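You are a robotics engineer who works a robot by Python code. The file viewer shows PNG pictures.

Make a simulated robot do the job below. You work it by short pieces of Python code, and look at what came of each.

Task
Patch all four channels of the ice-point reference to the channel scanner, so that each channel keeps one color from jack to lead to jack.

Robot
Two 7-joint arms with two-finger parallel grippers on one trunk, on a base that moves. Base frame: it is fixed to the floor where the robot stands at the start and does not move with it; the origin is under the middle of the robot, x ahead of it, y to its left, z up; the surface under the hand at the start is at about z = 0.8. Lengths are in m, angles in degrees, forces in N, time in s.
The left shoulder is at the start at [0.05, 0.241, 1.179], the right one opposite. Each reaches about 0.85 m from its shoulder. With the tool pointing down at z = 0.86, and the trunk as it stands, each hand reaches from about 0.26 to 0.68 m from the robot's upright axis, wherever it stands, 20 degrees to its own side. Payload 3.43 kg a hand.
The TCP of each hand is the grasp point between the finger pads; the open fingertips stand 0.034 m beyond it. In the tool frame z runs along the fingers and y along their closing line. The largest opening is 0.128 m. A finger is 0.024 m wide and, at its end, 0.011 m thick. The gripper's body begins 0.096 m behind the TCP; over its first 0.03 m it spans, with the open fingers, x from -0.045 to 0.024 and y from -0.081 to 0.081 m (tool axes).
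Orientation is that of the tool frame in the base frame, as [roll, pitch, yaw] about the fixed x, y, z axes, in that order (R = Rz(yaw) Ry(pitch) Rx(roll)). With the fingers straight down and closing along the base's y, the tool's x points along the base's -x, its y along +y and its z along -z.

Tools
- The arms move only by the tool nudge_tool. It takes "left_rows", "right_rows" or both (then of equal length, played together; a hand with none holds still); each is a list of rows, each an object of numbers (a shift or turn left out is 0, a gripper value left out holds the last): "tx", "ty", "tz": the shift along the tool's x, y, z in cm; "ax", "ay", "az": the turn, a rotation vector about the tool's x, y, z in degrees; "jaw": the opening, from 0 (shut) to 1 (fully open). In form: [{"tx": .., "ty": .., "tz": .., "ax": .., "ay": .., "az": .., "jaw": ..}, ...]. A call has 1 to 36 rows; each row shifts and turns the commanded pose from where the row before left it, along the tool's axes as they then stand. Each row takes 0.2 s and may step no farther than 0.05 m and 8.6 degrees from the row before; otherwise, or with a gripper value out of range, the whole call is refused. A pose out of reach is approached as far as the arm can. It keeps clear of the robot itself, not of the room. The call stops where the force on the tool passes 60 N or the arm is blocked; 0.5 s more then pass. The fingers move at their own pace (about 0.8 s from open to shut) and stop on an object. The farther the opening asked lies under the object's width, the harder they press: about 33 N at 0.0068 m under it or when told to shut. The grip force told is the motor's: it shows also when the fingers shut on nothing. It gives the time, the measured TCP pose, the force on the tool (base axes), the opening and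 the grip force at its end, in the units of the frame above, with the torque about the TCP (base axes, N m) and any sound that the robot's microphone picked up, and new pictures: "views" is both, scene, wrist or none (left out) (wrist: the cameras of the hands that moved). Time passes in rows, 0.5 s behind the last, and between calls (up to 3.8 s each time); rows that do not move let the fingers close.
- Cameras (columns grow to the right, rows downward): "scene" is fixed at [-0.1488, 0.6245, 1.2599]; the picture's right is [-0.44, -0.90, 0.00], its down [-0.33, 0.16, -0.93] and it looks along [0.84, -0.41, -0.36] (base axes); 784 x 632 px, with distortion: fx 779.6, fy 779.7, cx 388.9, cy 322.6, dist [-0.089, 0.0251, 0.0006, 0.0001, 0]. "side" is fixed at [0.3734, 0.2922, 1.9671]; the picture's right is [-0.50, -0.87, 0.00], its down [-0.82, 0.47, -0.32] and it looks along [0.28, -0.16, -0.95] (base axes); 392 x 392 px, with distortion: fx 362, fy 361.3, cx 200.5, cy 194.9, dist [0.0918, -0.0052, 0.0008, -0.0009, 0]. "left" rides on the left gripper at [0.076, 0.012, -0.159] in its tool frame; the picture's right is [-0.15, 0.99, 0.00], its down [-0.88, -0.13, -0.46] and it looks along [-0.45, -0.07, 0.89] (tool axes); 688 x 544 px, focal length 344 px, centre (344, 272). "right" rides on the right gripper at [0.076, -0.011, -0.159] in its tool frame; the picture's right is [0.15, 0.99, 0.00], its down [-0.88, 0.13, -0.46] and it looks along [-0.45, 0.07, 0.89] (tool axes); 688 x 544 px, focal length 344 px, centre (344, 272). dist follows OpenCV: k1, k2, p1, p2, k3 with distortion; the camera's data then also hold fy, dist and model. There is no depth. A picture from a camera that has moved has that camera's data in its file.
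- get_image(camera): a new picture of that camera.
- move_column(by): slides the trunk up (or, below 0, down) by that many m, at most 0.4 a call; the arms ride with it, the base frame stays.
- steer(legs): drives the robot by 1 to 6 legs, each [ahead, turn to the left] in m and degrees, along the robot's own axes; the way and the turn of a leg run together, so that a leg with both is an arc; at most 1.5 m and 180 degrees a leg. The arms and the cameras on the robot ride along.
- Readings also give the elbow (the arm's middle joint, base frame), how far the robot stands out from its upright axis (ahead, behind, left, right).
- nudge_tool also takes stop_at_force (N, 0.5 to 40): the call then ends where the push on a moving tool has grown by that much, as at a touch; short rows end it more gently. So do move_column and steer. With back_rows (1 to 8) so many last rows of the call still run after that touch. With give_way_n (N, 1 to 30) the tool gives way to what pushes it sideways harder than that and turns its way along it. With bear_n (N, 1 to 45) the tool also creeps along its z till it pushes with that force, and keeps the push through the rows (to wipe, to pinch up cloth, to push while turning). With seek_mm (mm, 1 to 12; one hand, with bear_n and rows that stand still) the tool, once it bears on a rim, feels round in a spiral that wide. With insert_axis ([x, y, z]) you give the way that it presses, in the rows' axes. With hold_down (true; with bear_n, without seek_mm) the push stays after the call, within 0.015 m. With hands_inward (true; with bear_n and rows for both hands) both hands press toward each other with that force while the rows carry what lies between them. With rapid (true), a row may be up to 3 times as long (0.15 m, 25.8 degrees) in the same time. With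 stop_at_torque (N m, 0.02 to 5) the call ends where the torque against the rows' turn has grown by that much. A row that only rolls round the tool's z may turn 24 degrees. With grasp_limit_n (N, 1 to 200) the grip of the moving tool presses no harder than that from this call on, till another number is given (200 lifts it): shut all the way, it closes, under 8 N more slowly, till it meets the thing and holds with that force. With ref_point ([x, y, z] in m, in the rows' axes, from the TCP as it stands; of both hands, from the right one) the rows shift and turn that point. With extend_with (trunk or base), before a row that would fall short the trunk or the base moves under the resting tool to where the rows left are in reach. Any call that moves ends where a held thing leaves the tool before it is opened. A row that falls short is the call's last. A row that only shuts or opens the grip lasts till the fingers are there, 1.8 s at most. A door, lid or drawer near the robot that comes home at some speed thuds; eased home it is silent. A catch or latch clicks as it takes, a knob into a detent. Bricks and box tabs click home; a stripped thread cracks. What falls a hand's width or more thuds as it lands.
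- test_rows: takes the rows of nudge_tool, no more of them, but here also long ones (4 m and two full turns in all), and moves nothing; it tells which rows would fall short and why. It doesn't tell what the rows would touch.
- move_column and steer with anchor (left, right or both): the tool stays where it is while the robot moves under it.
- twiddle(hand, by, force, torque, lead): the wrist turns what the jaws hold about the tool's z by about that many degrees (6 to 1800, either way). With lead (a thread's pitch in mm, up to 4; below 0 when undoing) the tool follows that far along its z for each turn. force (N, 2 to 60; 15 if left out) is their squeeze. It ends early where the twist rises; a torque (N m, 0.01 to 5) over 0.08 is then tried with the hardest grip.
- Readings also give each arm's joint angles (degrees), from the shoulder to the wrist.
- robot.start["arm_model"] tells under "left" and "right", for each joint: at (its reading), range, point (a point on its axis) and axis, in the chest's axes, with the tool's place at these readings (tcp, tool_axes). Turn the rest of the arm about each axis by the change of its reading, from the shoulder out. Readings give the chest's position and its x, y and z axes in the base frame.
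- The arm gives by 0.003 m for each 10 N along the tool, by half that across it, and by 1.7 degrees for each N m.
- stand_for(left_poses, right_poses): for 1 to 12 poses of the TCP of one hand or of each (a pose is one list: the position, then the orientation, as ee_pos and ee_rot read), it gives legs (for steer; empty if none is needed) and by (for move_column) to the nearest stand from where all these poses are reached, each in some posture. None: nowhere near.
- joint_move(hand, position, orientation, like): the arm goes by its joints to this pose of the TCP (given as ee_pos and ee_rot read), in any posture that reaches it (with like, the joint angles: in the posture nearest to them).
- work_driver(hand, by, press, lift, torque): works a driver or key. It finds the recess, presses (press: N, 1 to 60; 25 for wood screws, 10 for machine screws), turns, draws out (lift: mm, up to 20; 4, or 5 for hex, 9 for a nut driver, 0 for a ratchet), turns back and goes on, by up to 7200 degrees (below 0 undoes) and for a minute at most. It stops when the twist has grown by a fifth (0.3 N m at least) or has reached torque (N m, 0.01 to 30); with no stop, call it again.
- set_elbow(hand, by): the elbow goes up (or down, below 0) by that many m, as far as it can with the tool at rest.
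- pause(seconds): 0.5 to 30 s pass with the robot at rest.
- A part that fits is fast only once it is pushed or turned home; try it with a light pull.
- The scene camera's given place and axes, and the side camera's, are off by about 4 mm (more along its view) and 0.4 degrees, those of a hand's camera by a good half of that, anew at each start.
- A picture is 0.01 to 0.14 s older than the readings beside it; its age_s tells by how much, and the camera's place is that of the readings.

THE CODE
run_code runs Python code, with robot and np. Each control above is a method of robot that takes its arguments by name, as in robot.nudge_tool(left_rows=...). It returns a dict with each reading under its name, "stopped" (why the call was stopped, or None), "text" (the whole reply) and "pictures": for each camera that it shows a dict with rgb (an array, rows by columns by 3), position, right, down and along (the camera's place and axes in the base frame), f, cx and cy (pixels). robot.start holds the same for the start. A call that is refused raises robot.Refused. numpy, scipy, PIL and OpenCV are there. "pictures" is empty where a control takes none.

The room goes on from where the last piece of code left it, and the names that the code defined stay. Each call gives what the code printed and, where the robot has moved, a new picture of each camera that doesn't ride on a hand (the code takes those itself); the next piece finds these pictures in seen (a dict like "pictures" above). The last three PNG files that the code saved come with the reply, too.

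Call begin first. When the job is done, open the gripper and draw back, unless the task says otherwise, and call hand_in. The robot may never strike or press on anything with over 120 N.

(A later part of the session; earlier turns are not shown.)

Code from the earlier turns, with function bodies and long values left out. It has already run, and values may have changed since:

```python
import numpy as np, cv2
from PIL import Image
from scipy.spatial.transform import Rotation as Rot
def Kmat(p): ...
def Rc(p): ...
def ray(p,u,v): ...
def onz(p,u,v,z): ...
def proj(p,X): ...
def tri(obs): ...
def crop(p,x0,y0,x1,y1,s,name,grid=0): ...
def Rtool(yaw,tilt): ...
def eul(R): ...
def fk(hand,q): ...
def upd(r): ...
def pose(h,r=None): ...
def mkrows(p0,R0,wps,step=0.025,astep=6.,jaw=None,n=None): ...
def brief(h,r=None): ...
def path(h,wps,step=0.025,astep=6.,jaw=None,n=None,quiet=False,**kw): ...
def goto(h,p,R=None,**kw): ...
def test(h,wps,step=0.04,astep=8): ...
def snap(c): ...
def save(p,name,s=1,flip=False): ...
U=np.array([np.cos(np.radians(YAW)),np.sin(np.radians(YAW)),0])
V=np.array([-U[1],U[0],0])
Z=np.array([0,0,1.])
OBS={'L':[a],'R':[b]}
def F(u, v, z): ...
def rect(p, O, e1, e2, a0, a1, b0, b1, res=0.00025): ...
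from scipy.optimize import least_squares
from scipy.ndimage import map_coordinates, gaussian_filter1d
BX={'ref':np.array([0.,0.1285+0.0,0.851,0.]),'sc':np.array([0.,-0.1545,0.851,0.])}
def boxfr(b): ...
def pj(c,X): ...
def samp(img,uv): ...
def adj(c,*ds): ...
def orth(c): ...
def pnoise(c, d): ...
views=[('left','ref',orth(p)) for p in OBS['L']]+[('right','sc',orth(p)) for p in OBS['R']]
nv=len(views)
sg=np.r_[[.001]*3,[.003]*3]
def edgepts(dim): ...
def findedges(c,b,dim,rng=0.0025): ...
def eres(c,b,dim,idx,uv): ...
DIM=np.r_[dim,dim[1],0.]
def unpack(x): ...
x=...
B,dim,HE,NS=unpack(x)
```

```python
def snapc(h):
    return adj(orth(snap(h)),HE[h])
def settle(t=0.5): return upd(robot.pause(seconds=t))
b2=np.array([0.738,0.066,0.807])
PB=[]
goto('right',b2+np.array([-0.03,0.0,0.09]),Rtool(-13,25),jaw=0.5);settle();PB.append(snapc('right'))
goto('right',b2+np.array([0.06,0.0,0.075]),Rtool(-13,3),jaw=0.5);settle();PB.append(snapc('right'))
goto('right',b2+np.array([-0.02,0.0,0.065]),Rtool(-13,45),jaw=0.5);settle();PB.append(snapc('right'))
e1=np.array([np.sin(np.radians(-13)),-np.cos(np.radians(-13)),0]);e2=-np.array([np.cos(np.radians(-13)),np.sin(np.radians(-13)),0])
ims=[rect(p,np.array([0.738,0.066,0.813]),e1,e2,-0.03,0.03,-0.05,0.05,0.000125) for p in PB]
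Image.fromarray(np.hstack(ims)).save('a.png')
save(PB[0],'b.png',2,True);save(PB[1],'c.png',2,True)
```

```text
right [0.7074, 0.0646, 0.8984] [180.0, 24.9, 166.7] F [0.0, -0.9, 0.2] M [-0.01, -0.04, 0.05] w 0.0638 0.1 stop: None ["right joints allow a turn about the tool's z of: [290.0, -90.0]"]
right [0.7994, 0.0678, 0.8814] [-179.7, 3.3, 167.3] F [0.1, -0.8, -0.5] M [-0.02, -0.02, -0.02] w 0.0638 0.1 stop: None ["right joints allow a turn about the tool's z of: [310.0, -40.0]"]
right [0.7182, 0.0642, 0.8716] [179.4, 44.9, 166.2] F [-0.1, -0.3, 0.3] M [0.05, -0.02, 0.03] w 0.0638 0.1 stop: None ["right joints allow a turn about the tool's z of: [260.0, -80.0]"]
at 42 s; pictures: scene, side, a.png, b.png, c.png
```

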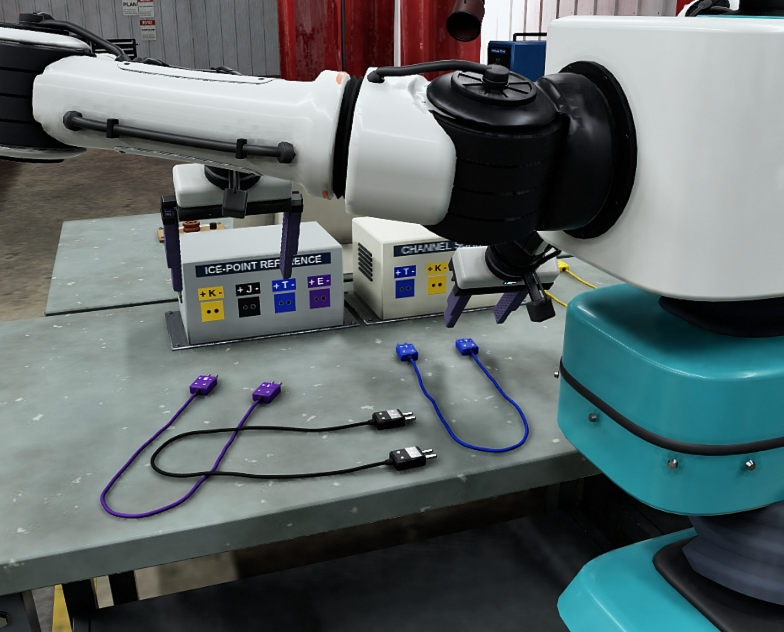

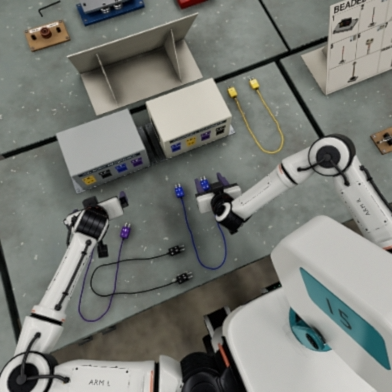

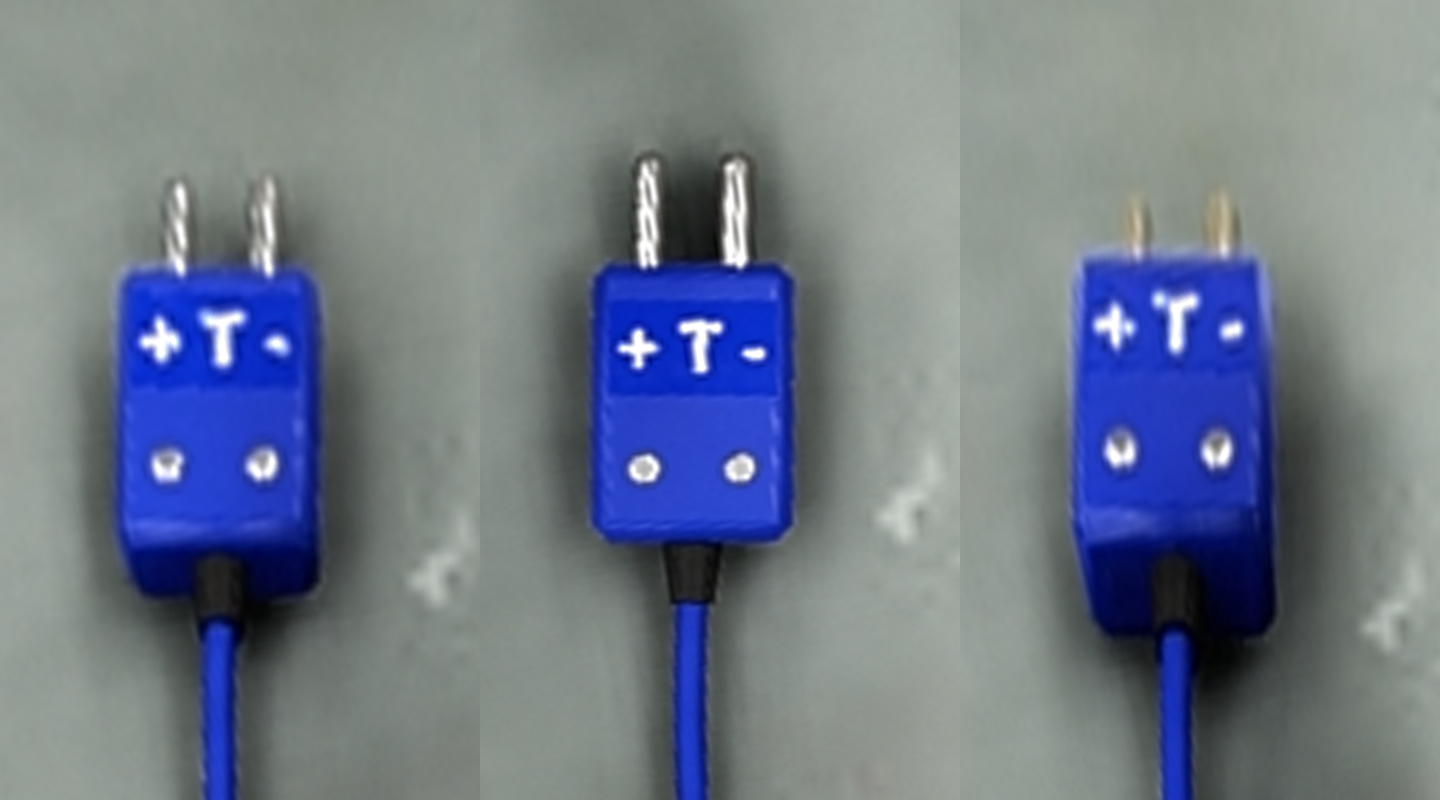

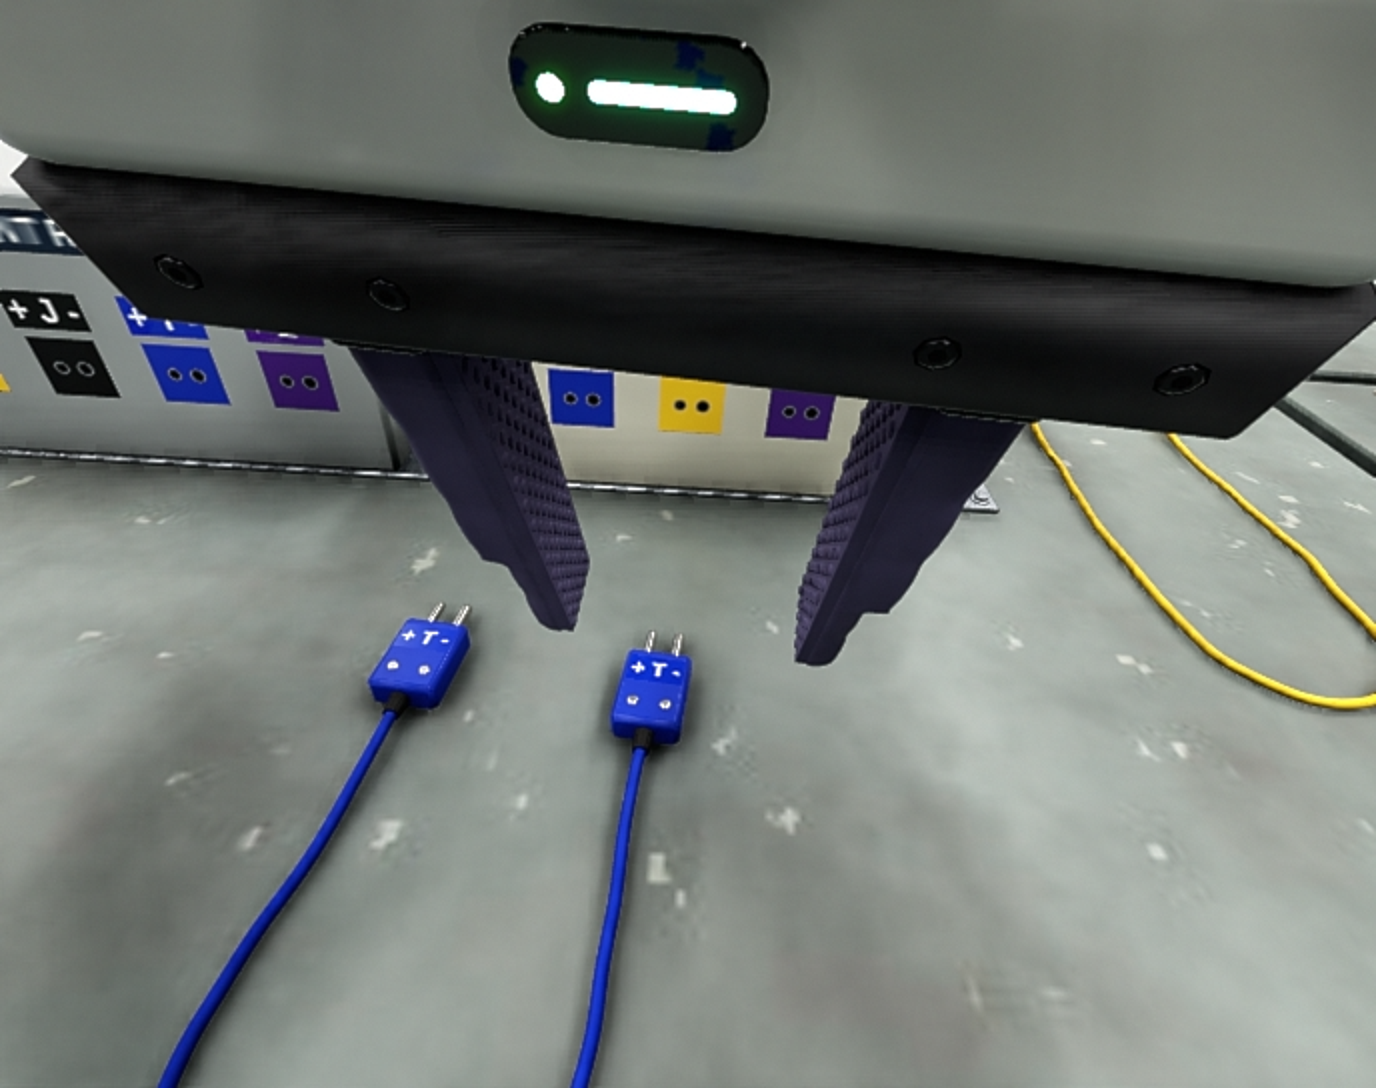

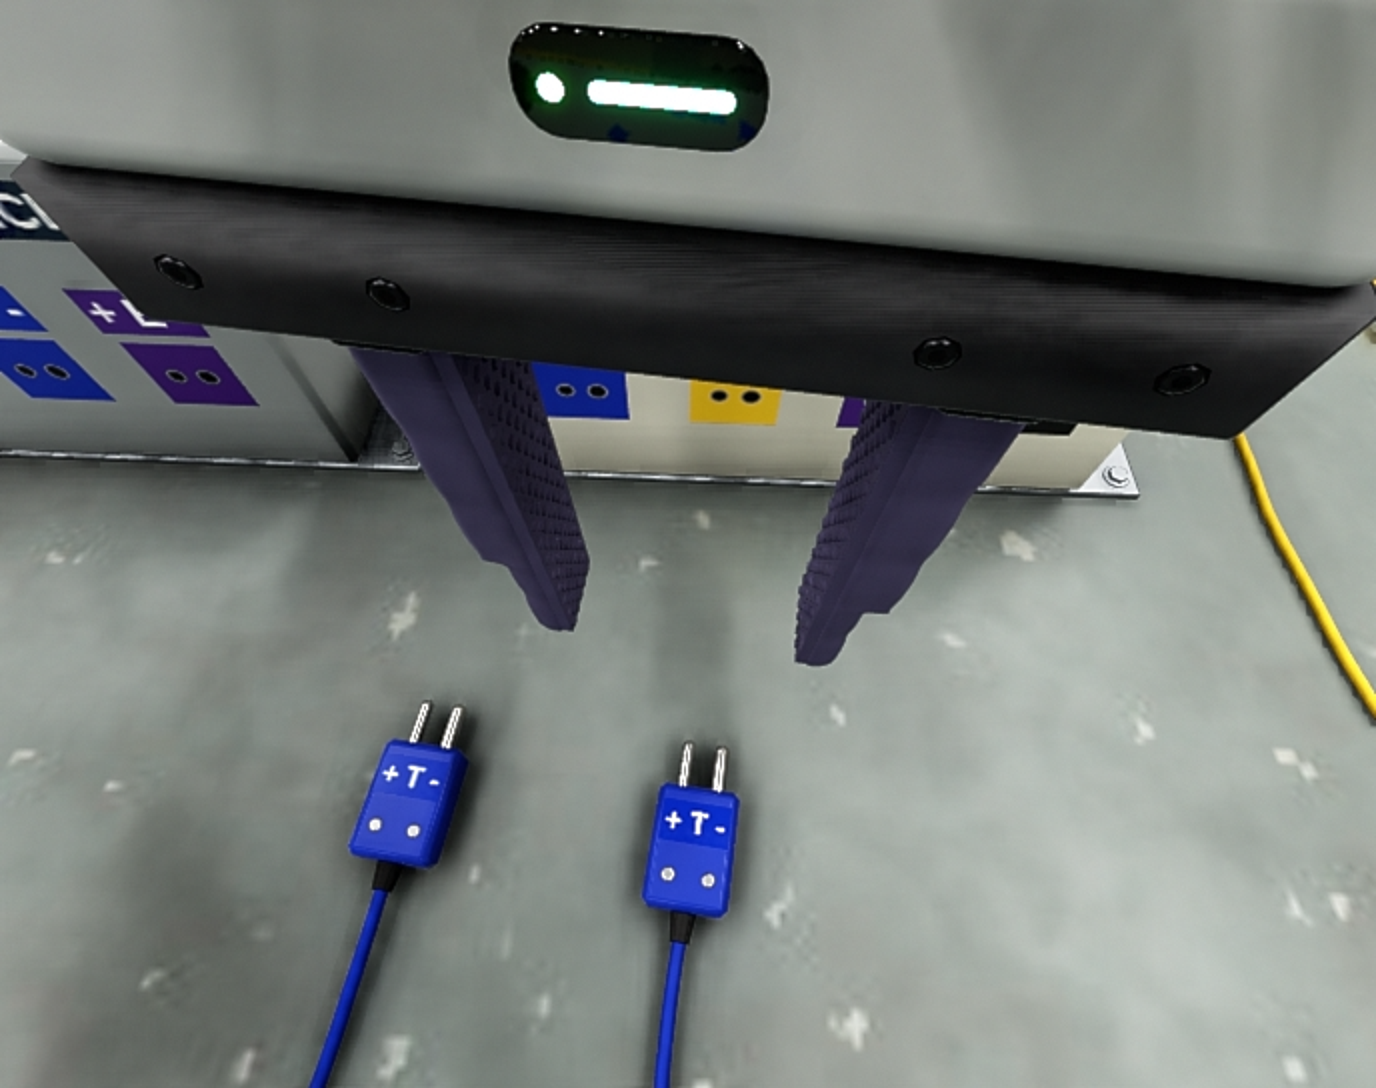

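```python
def rp2uv(p,O,e1,e2,a0,b0,res,X,Y): return pj(p,O+(a0+X*res)*e1+(b0+Y*res)*e2)
O=np.array([0.738,0.066,0.813])
feat={'sL':[(167,466),(164,468),(161,450)],'sR':[(262,464),(259,467),(257,449)],'speck':[(430,578),(417,515),(422,625)],'plus':[(160,341),(158,348),(154,325)],'T':[(222,318),(221,326),(216,300)],'pinL':[(177,176),(169,153),(176,193)],'pinR':[(266,174),(256,152),(263,190)]}
for k,v in feat.items():
    X,e=tri([(p,*rp2uv(p,O,e1,e2,-0.03,-0.05,0.000125,*xy)) for p,xy in zip(PB,v)]);print(k,X,((X-O)@e1*1000).round(1),((X-O)@-e2*1000).round(1),e)
p=OBS['R'][0];p=adj(orth(p),HE['right']);tp,tR=p['tp'],p['tR']
i1=rect(p,tp+tR[:,1]*0.064,tR[:,0],tR[:,2],-0.03,0.03,-0.04,0.05,0.000125)
i2=rect(p,tp-tR[:,1]*0.064,tR[:,0],tR[:,2],-0.03,0.03,-0.04,0.05,0.000125)
p=adj(orth(OBS['L'][0]),HE['left']);tp,tR=p['tp'],p['tR']
i3=rect(p,tp+tR[:,1]*0.064,tR[:,0],tR[:,2],-0.03,0.03,-0.04,0.05,0.000125)
ims=[]
for im in(i1,i2,i3):
    im=im.copy()
    cv2.rectangle(im,(144,0),(336,592),(255,0,0),1);cv2.drawMarker(im,(240,320),(255,0,0))
    ims.append(im)
Image.fromarray(np.hstack(ims)).save('a.png')
```

```text
sL [0.7316 0.0771 0.8143] -9.3 -8.8 [0.0005, 0.0002, 0.0004]
sR [0.7291 0.0655 0.8143] 2.5 -8.6 [0.0005, 0.0002, 0.0003]
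speck [0.7192 0.0462 0.8019] 23.5 -13.9 [0.0005, 0.0002, 0.0003]
plus [0.7463 0.0744 0.8148] -10.1 6.2 [0.0004, 0.0001, 0.0003]
T [0.7471 0.0663 0.815 ] -2.4 8.8 [0.0004, 0.0001, 0.0003]
pinL [0.7709 0.0673 0.8095] -8.7 31.7 [0.0004, 0.0003, 0.0002]
pinR [0.7684 0.0564 0.8096] 2.5 31.8 [0.0005, 0.0004, 0.0002]
at 42 s; pictures: a.png
```

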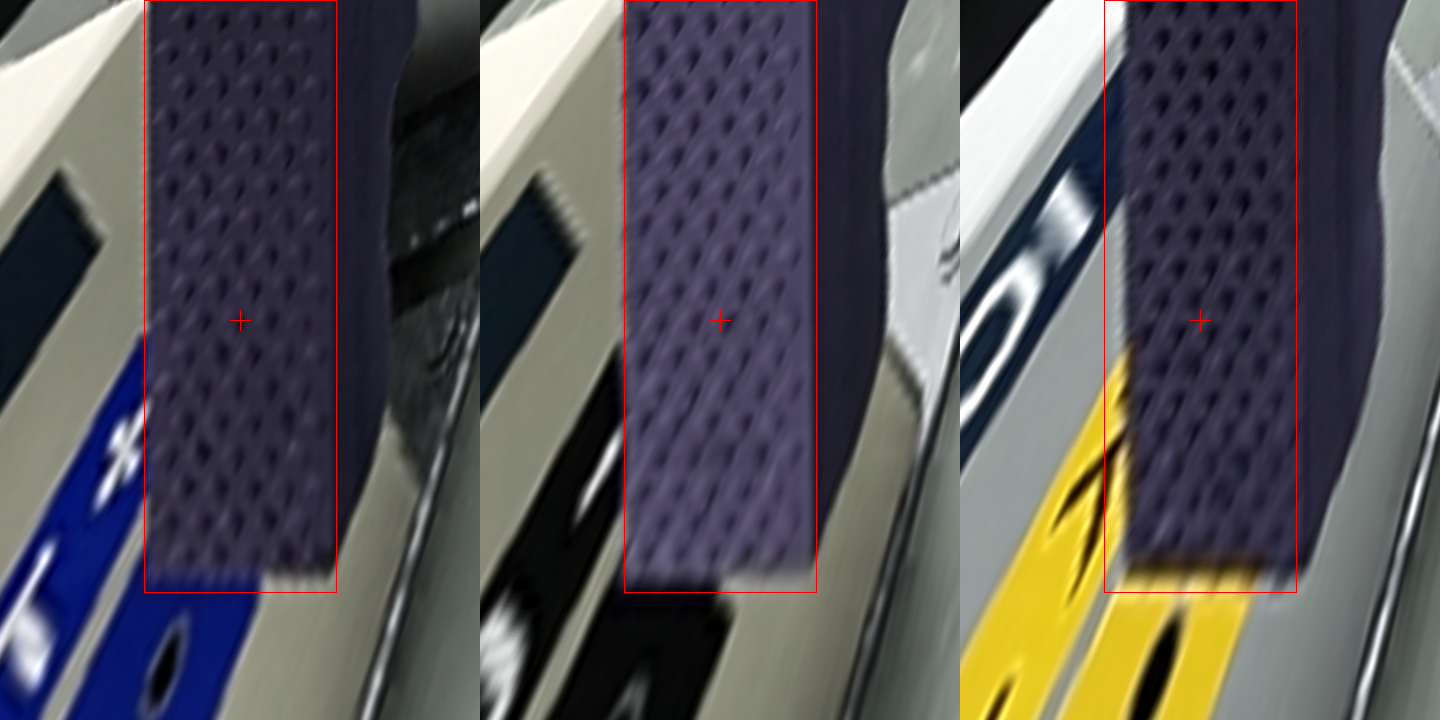

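```python
TILT=20.
def dirv(y): return np.array([np.cos(np.radians(y)),np.sin(np.radians(y)),0])
def grasp_pose(c,yaw,tilt=TILT,zt=0.802,clear=0.001,back=0.001):
    t=np.radians(tilt); p=np.array([c[0],c[1],0])-dirv(yaw)*(back+0.034*np.sin(t))
    p[2]=zt+clear+0.034*np.cos(t)+0.012*np.sin(t)
    return p,Rtool(yaw,tilt)
def plugR(yaw): d=dirv(yaw); return np.c_[d,np.cross(Z,d),Z]
def plug_lines():
    L=[];a,b,c=0.0175,0.0127,0.00635
    L.append([(a,b,c),(a,-b,c),(-a,-b,c),(-a,b,c),(a,b,c)])
    L.append([(-a,b,c),(-a,b,-c),(-a,-b,-c),(-a,-b,c)])
    t=np.linspace(0,2*np.pi,17)
    for s in(1,-1): L.append([(-0.008+0.002*np.cos(k),s*0.006+0.002*np.sin(k),c+0.0002) for k in t])
    for s,r in((1,0.002),(-1,0.0024)):
        L.append([(a,s*0.00555+r,0)]+[(a+0.015-r+r*np.sin(k),s*0.00555+r*np.cos(k),0) for k in np.linspace(0,np.pi,9)]+[(a,s*0.00555-r,0)])
    return [np.array(l) for l in L]
def zoom(p,center,half=45,s=10,lines=(),cols=None):
    # upright zoom round a 3D point, with 3D polylines drawn in
    c=(pj(p,np.array(center)) if p.get('dist',None) is None else proj(p,center)[0]); sg_=-1 if 'tp' in p else 1
    n=2*half*s; M=np.array([[sg_/s,0,c[0]-sg_*half],[0,sg_/s,c[1]-sg_*half]])
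    im=cv2.warpAffine(p['rgb'],M,(n,n),flags=cv2.INTER_CUBIC|cv2.WARP_INVERSE_MAP)
    for i,l in enumerate(lines):
        uv=pj(p,np.array(l)) if p.get('dist',None) is None else proj(p,l)
        q=((uv-M[:,2])*sg_*s*16).round().astype(np.int32)
        cv2.polylines(im,[q],False,(255,0,0) if cols is None else cols[i],1,cv2.LINE_AA,4)
    return im
def plugw(c,R): return [c+l@R.T for l in plug_lines()]
c=np.array([0.7381,0.0694,0.808]);yw=-13.5
g,Rg=grasp_pose(c,yw)
goto('right',g+0.03*Z,Rg,jaw=0.35)
goto('right',g+0.008*Z,Rg,step=0.01);settle()
p=snapc('right');brief('right');print(g)
Image.fromarray(zoom(p,c,50,9,plugw(c,plugR(yw)))).save('a.png')
```

```text
right [0.7259, 0.0734, 0.8703] [179.9, 19.9, 166.5] F [-0.7, -0.6, -0.2] M [-0.01, 0.04, 0.04] w 0.0449 0.1 stop: None ["right joints allow a turn about the tool's z of: [260.0, -80.0]"]
right [0.7245, 0.0717, 0.8471] [180.0, 19.9, 166.6] F [0.3, 0.5, 0.0] M [0.01, -0.03, 0.0] w 0.0449 0.1 stop: None ["right joints allow a turn about the tool's z of: [290.0, -80.0]"]
right [0.7245, 0.0718, 0.8473] [180.0, 19.9, 166.6] F [0.0, 0.7, -0.6] M [0.02, 0.01, 0.02] w 0.0449 0.0 stop: None []
[0.7258 0.0723 0.8391]
at 46 s; pictures: scene, side, a.png
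```

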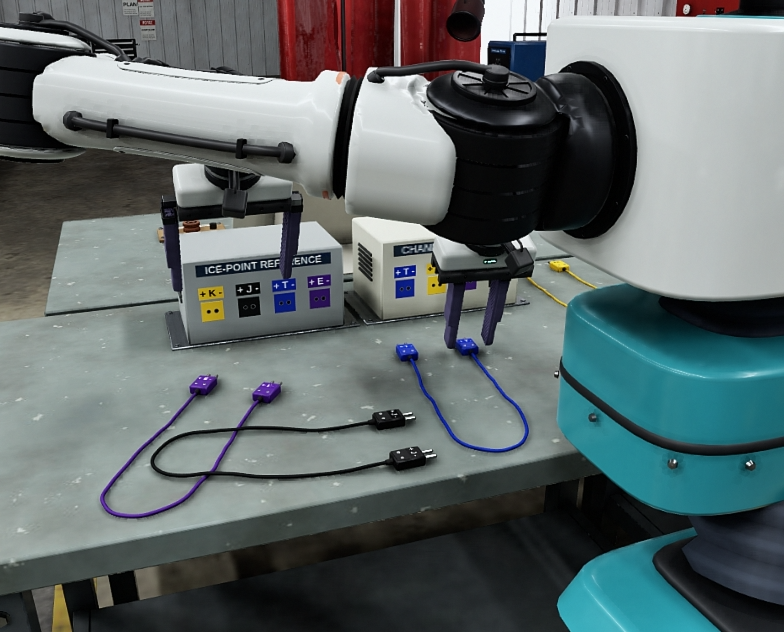

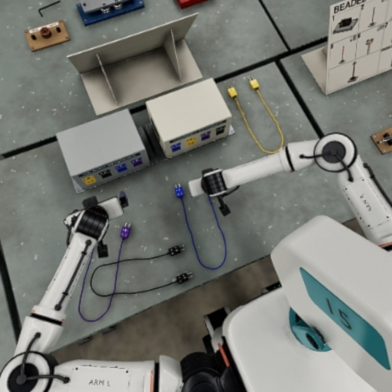

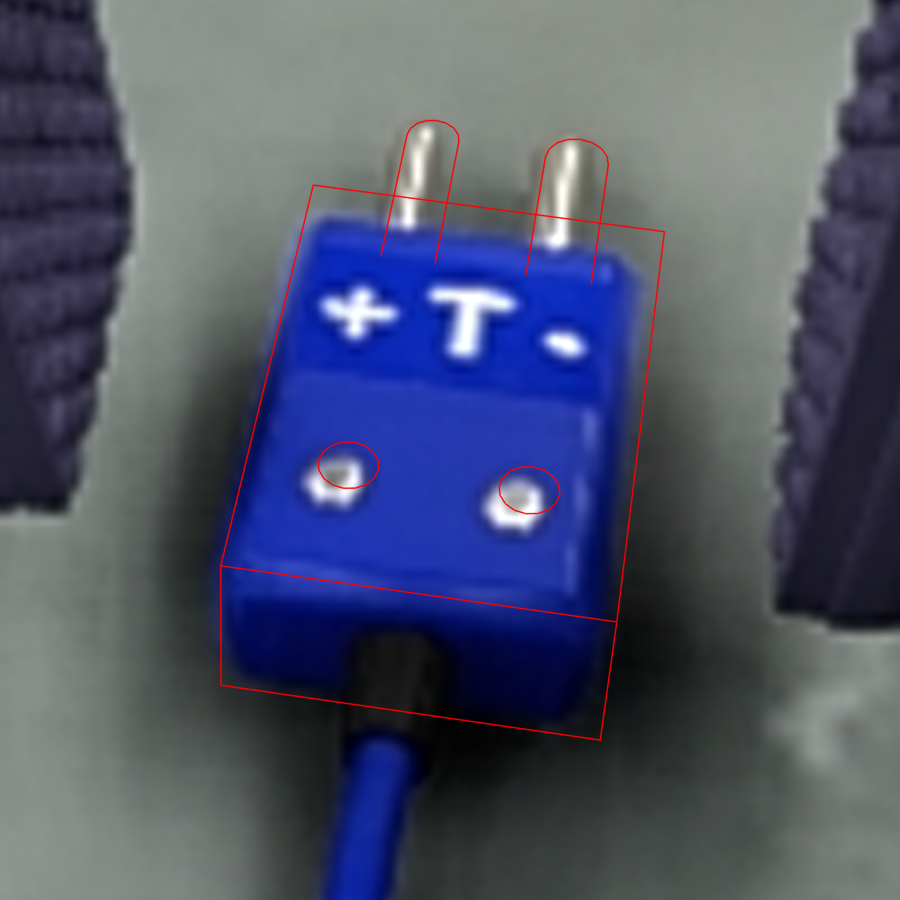

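```python
def rel(h,d,n=1,jaw=None,rot=None,quiet=False,**kw):
    p0,R0=pose(h)
    R1=R0 if rot is None else rot@R0
    return path(h,[(p0+np.array(d),R1)],n=n,jaw=jaw,quiet=quiet,**kw)
def jaw(h,j,n=3,**kw):
    r=upd(robot.nudge_tool(**{h+'_rows':[{'jaw':j}]*n},**kw));brief(h);return r
r=rel('right',-0.014*Z,n=14,stop_at_force=3)
settle();brief('right')
```

```text
right [0.7247, 0.0722, 0.8368] [180.0, 19.9, 166.6] F [-0.6, -0.2, 0.7] M [0.0, 0.04, 0.02] w 0.0449 0.1 stop: stopped in row 14 (right hand): the force on the tool changed by as much as was asked; the commanded pose now lies on the row's line, as far along as the tool got ["right joints allow a turn about the tool's z of: [290.0, -80.0]", "stopped in row 14 (right hand): the force on the tool changed by as much as was asked; the commanded pose now lies on the row's line, as far along as the tool got"]
right [0.7247, 0.0722, 0.8368] [180.0, 19.9, 166.6] F [-0.4, 0.3, -0.3] M [0.0, -0.01, 0.0] w 0.0449 0.1 stop: None []
at 50 s; pictures: scene, side
```

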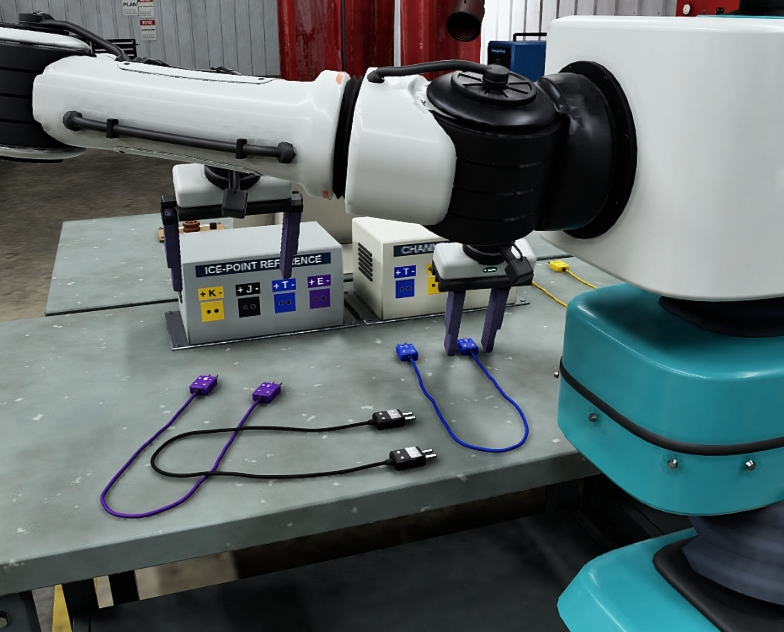

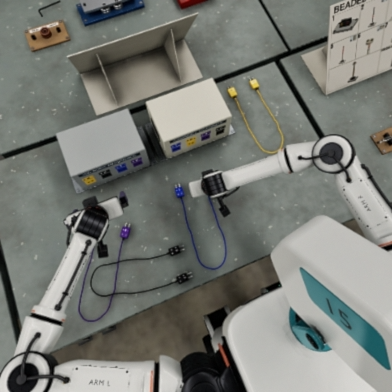

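```python
rel('right',0.0005*Z+0.0005*V)
p0=snapc('right')
upd(robot.nudge_tool(right_rows=[{'jaw':j} for j in (0.3,0.26,0.23,0.21,0.19,0.17,0.1,0,0)]));brief('right')
settle();p=snapc('right')
c=np.array([0.7372,0.0705,0.8072])
Image.fromarray(np.hstack([zoom(p0,c,45,8,plugw(c,plugR(yw))),zoom(p,c,45,8,plugw(c,plugR(yw)))])).save('a.png')
```

```text
right [0.7248, 0.0722, 0.8368] [180.0, 19.9, 166.6] F [0.2, 0.6, 0.8] M [-0.03, 0.0, 0.0] w 0.0449 0.1 stop: None ["right joints allow a turn about the tool's z of: [290.0, -80.0]"]
right [0.7248, 0.0722, 0.8368] [180.0, 19.9, 166.6] F [0.2, 0.6, 0.7] M [-0.02, 0.01, 0.0] w 0.024 33.2 stop: None ["right joints allow a turn about the tool's z of: [290.0, -80.0]"]
at 53 s; pictures: scene, side, a.png
```

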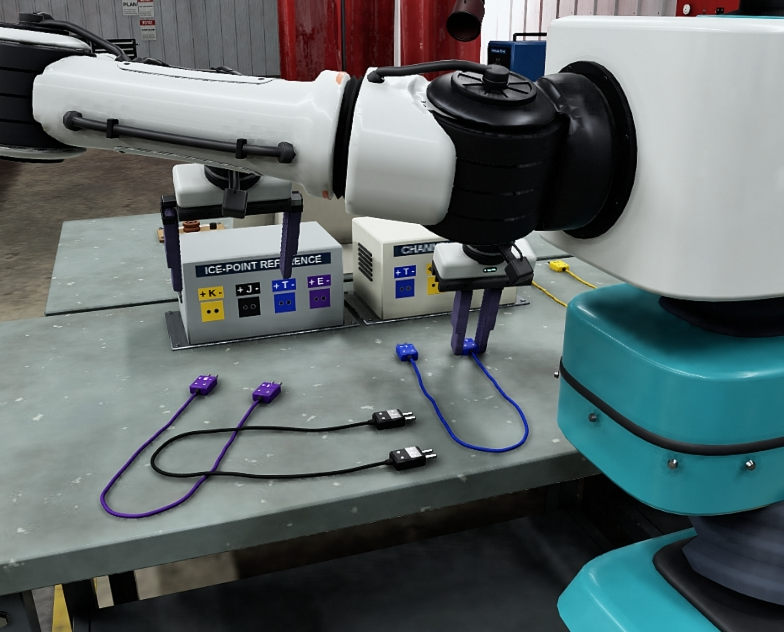

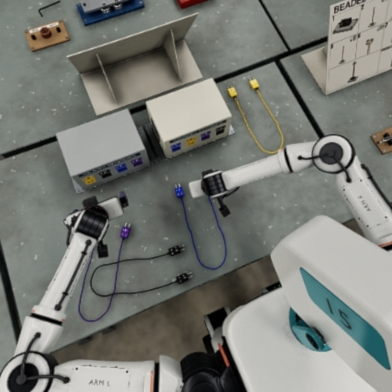

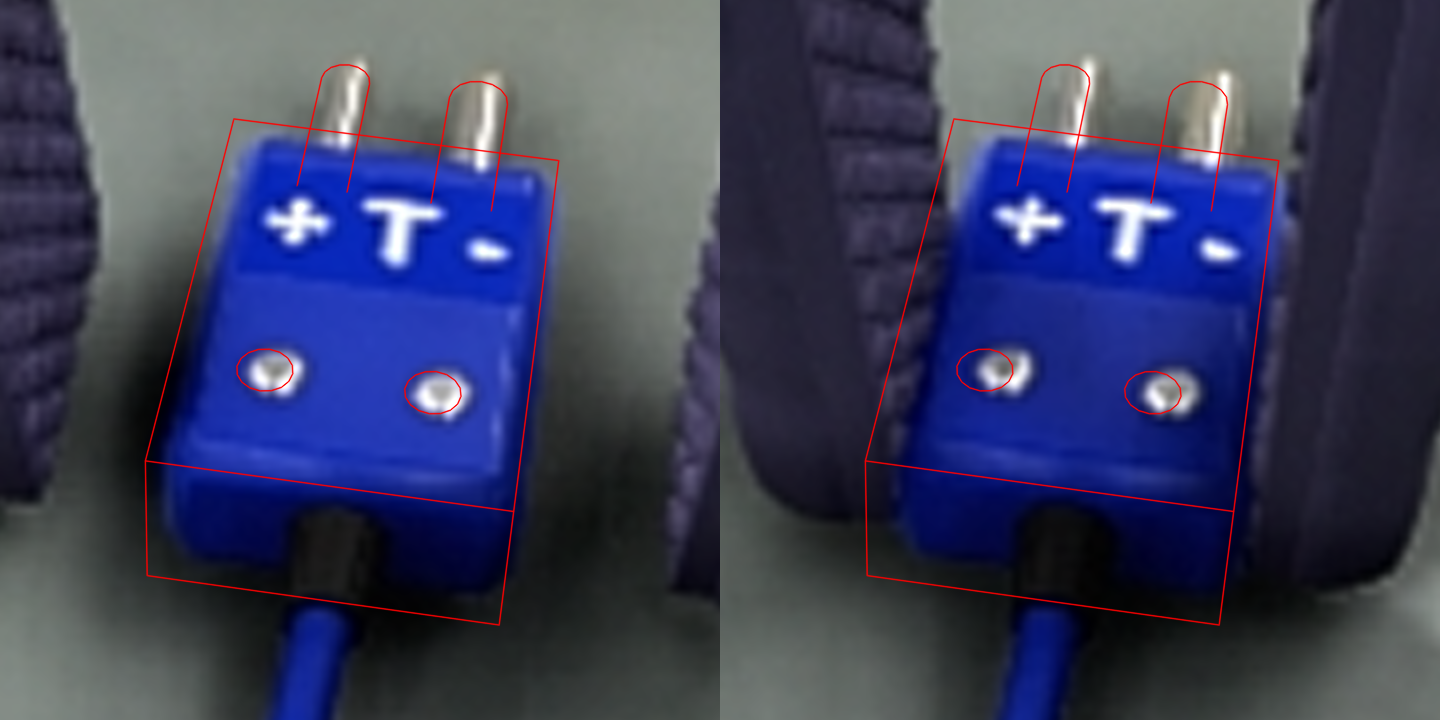

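```python
def screws(p,c,R):
    O=c+R@np.array([-0.008,0,0.0066]); res=0.0001
    im=rect(p,O,-R[:,1],-R[:,0],-0.0105,0.0105,-0.006,0.006,res).astype(float)
    bg=np.median(im.reshape(-1,3),0); k=np.argmin(bg) if bg.min()<120 else 2
    d=cv2.GaussianBlur(im[...,k],(0,0),3)-bg[k]
    yy,xx=np.mgrid[-25:26,-25:26];ker=((xx**2+yy**2)<=19**2).astype(float)
    s=cv2.filter2D(np.clip(d,0,0.45*d.max()),-1,ker,borderType=cv2.BORDER_CONSTANT);out=[]
    for x0,x1 in((0,105),(105,210)):
        ss=s[:,x0:x1];w=np.clip(ss-0.9*ss.max(),0,None);Y,X=np.mgrid[:ss.shape[0],x0:x1][:,:,:ss.shape[1]]
        out.append(O-R[:,1]*(-0.0105+res*(w*X).sum()/w.sum())-R[:,0]*(-0.006+res*(w*Y).sum()/w.sum()))
    return out
def fitplug(p,c,R):
    for _ in range(2):
        a,b=screws(p,c,R); c=(a+b)/2-R@np.array([-0.008,0,0.0066])
    d=R.T@(a-b)
    return c,np.linalg.norm(d),np.degrees(np.arctan2(-d[0],d[1]))
def toolyaw(R): return np.degrees(np.arctan2(-R[0,1],R[1,1]))
Rp=plugR(toolyaw(p['tR']))
c,sp,dy=fitplug(p,np.array([0.7372,0.0695,0.8070]),Rp);print(c,sp,dy)
HOLD={}
HOLD['right']=(p['tR'].T@(c-p['tp']),p['tR'].T@Rp);print(HOLD)
pg=p
def held(h,p=None):
    tp,tR=(p['tp'],p['tR']) if p else pose(h)
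    return tp+tR@HOLD[h][0],tR@HOLD[h][1]
JK={'ref':'KJTE','sc':'TKEJ'}
def jack(b,k):
    O,u,v=boxfr(B[b]); return O+(1.5-JK[b].index(k))*dim[0]*v,np.c_[u,v,Z]
def tool_for(h,J,RJ,gap,dv=0,dz=0):
    R=RJ@HOLD[h][1].T; c=J+RJ@np.array([-0.0325-gap,dv,dz]); return c-R@HOLD[h][0],R
J,RJ=jack('sc','T');print(J)
t1,R1=tool_for('right',J,RJ,0.012)
p0,R0=pose('right')
test('right',[(p0+0.05*Z,R0),(t1,R1),tool_for('right',J,RJ,-0.016)])
path('right',[(p0+0.05*Z,R0),(t1-0.02*U,R1),(t1,R1)],step=0.012);settle()
p=snapc('right')
def holes(J,RJ):
    t=np.linspace(0,2*np.pi,25)
    return [np.array([J+RJ@np.array([0,s*0.00555+r*np.cos(k),r*np.sin(k)]) for k in t]) for s,r in((1,0.0028),(-1,0.0032))]
c,R=held('right',p)
Image.fromarray(np.hstack([zoom(pg,held('right',pg)[0],45,8,plugw(*held('right',pg))),zoom(p,c+0.015*U,45,8,plugw(c,R)+holes(J,RJ))])).save('a.png')
save(p,'b.png',2,True)
```

```text
[0.7371 0.0691 0.807 ] 0.011733296456095579 0.27037431088148667
{'right': (array([-0.0018, -0.0001,  0.0324]), array([[-0.9403,  0.    , -0.3404],
       [-0.    ,  1.    ,  0.    ],
       [ 0.3404,  0.    , -0.9403]]))}
[0.8836 0.0966 0.855 ]
6 every row is in reach
right [0.8268, 0.1034, 0.8821] [180.0, 20.0, 173.2] F [-0.1, -0.1, 0.1] M [-0.01, -0.03, 0.01] w 0.024 32.6 stop: None ["right joints allow a turn about the tool's z of: [290.0, -50.0]"]
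at 57 s; pictures: scene, side, a.png, b.png
```

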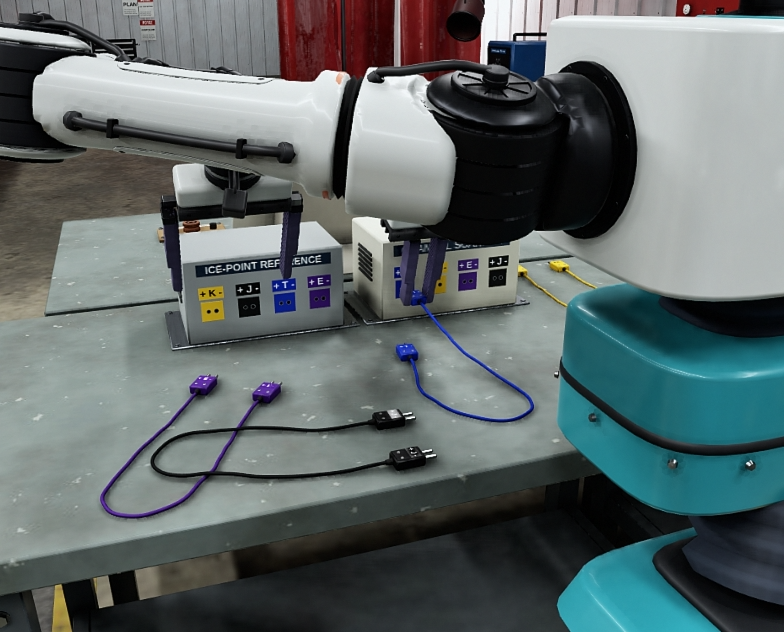

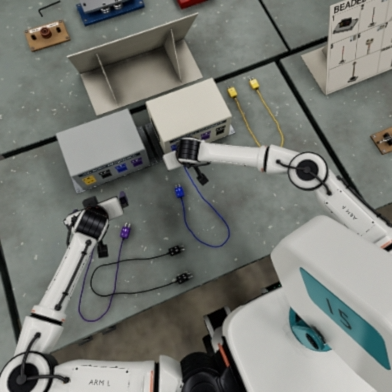

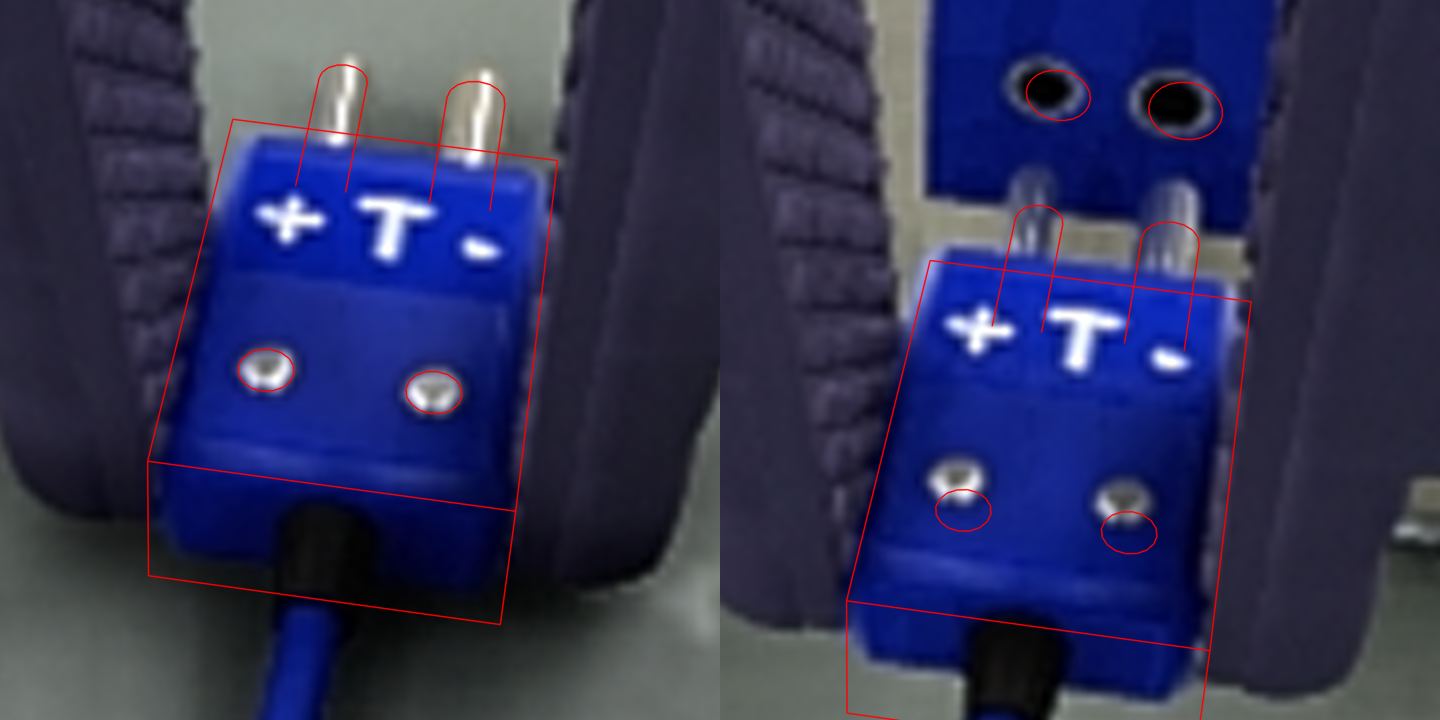

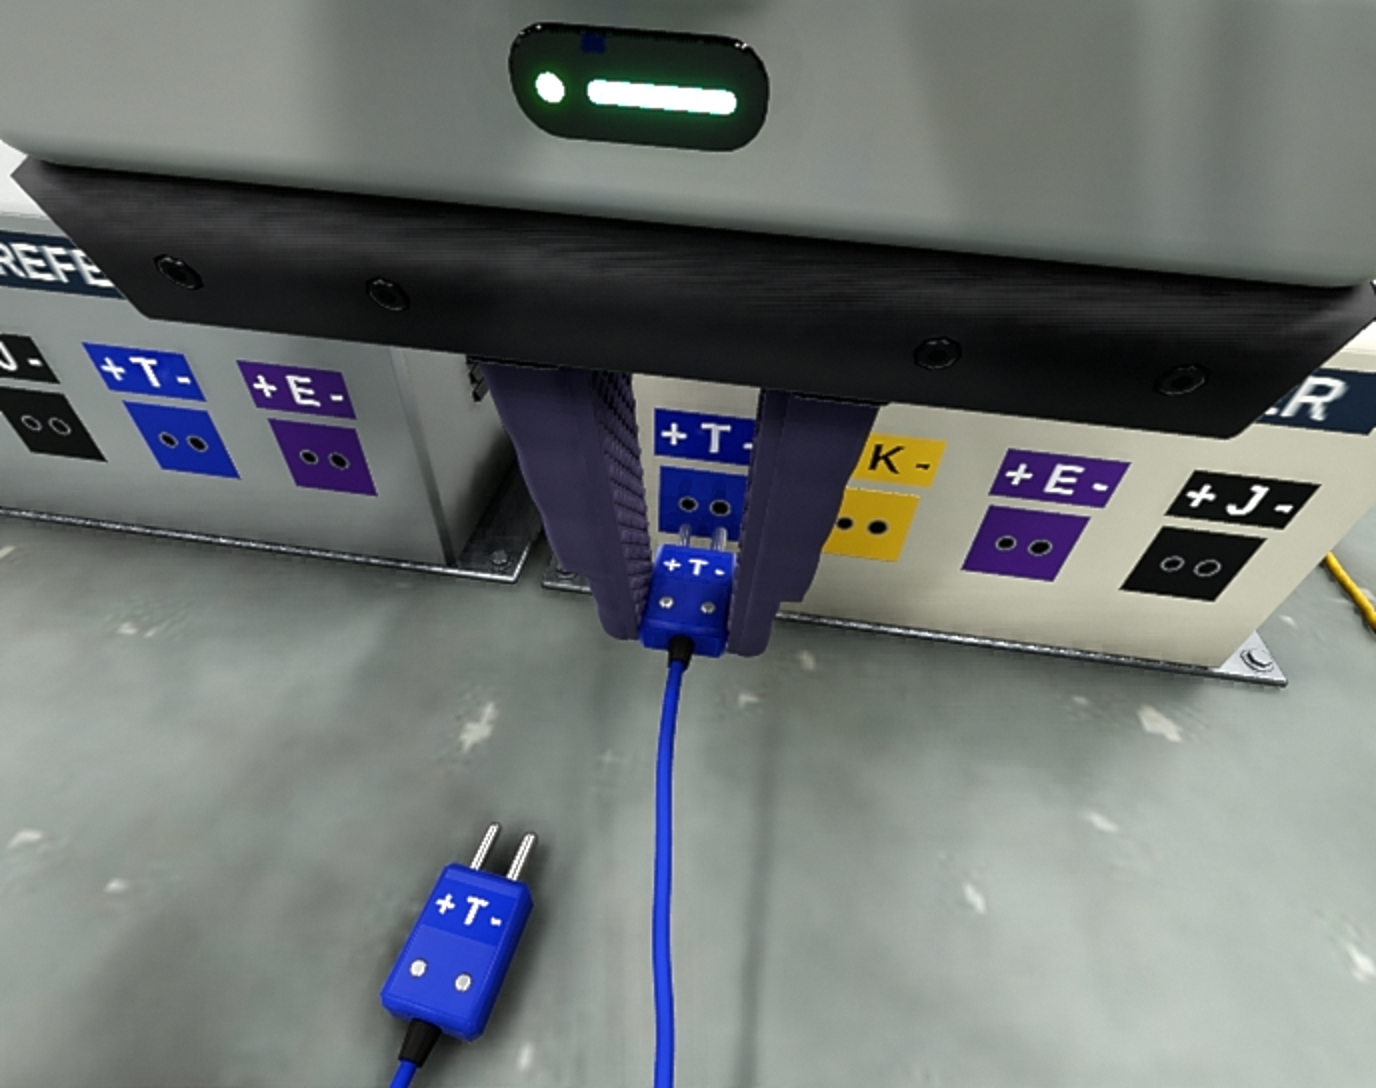

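```python
for q in OBS['R']+PB+[pg,p]:
    print((q['tR'].T@(q['position']-q['tp'])*1000).round(2),(q['tR'].T@q['along']).round(4),(q['tR'].T@q['right']).round(4))
print(p['tp'],pg['tp'],p['position'])
print(pj(pg,held('right',pg)[0]),pj(p,held('right',p)[0]))
r=robot.get_image(camera='right');print(r['text'],r['taken'],r['pictures']['right']['position'])
settle();brief('right')
crop(pg,290,190,400,300,7,'a.png',10);crop(p,290,190,400,300,7,'b.png',10)
```

```text
[  75.86  -11.16 -159.39] [-0.4492  0.066   0.891 ] [0.1486 0.9889 0.0017]
[  76.84  -10.34 -159.25] [-0.45    0.0639  0.8908] [0.1466 0.9892 0.0031]
[  77.05  -12.96 -159.82] [-0.4497  0.0652  0.8908] [0.1462 0.9892 0.0014]
[  77.99  -12.27 -159.1 ] [-0.4512  0.0673  0.8898] [ 0.1468  0.9891 -0.0003]
[  77.89  -10.42 -158.42] [-0.4515  0.0637  0.8901] [0.1445 0.9896 0.0026]
[  77.9   -11.48 -159.08] [-0.4527  0.0689  0.889 ] [ 0.1473  0.9892 -0.0015]
[  76.45  -11.83 -160.02] [-0.4496  0.0644  0.8909] [0.1462 0.9892 0.0023]
[  76.35  -11.62 -159.3 ] [-0.4529  0.0686  0.8889] [ 0.1438  0.9896 -0.0031]
[  76.18  -13.03 -160.69] [-0.4509  0.07    0.8898] [ 0.1434  0.9897 -0.0052]
[  73.65  -10.7  -159.3 ] [-0.4517  0.0683  0.8896] [ 0.1443  0.9895 -0.0027]
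[  75.58  -11.28 -157.62] [-0.4507  0.0687  0.89  ] [ 0.1432  0.9897 -0.0039]
[  75.29  -10.96 -160.65] [-0.4534  0.0702  0.8886] [ 0.1442  0.9895 -0.0046]
[0.8269 0.1032 0.8823] [0.7248 0.0722 0.8368] [0.7006 0.1072 1.0073]
[342.6499 243.4376] [341.8531 239.8983]
taken  [0.6989 0.1072 1.0073]
right [0.827, 0.1032, 0.8823] [180.0, 20.1, 173.2] F [-1.0, -0.7, 0.3] M [-0.01, 0.01, 0.03] w 0.024 32.7 stop: None []
at 57 s; pictures: scene, side, a.png, b.png
```

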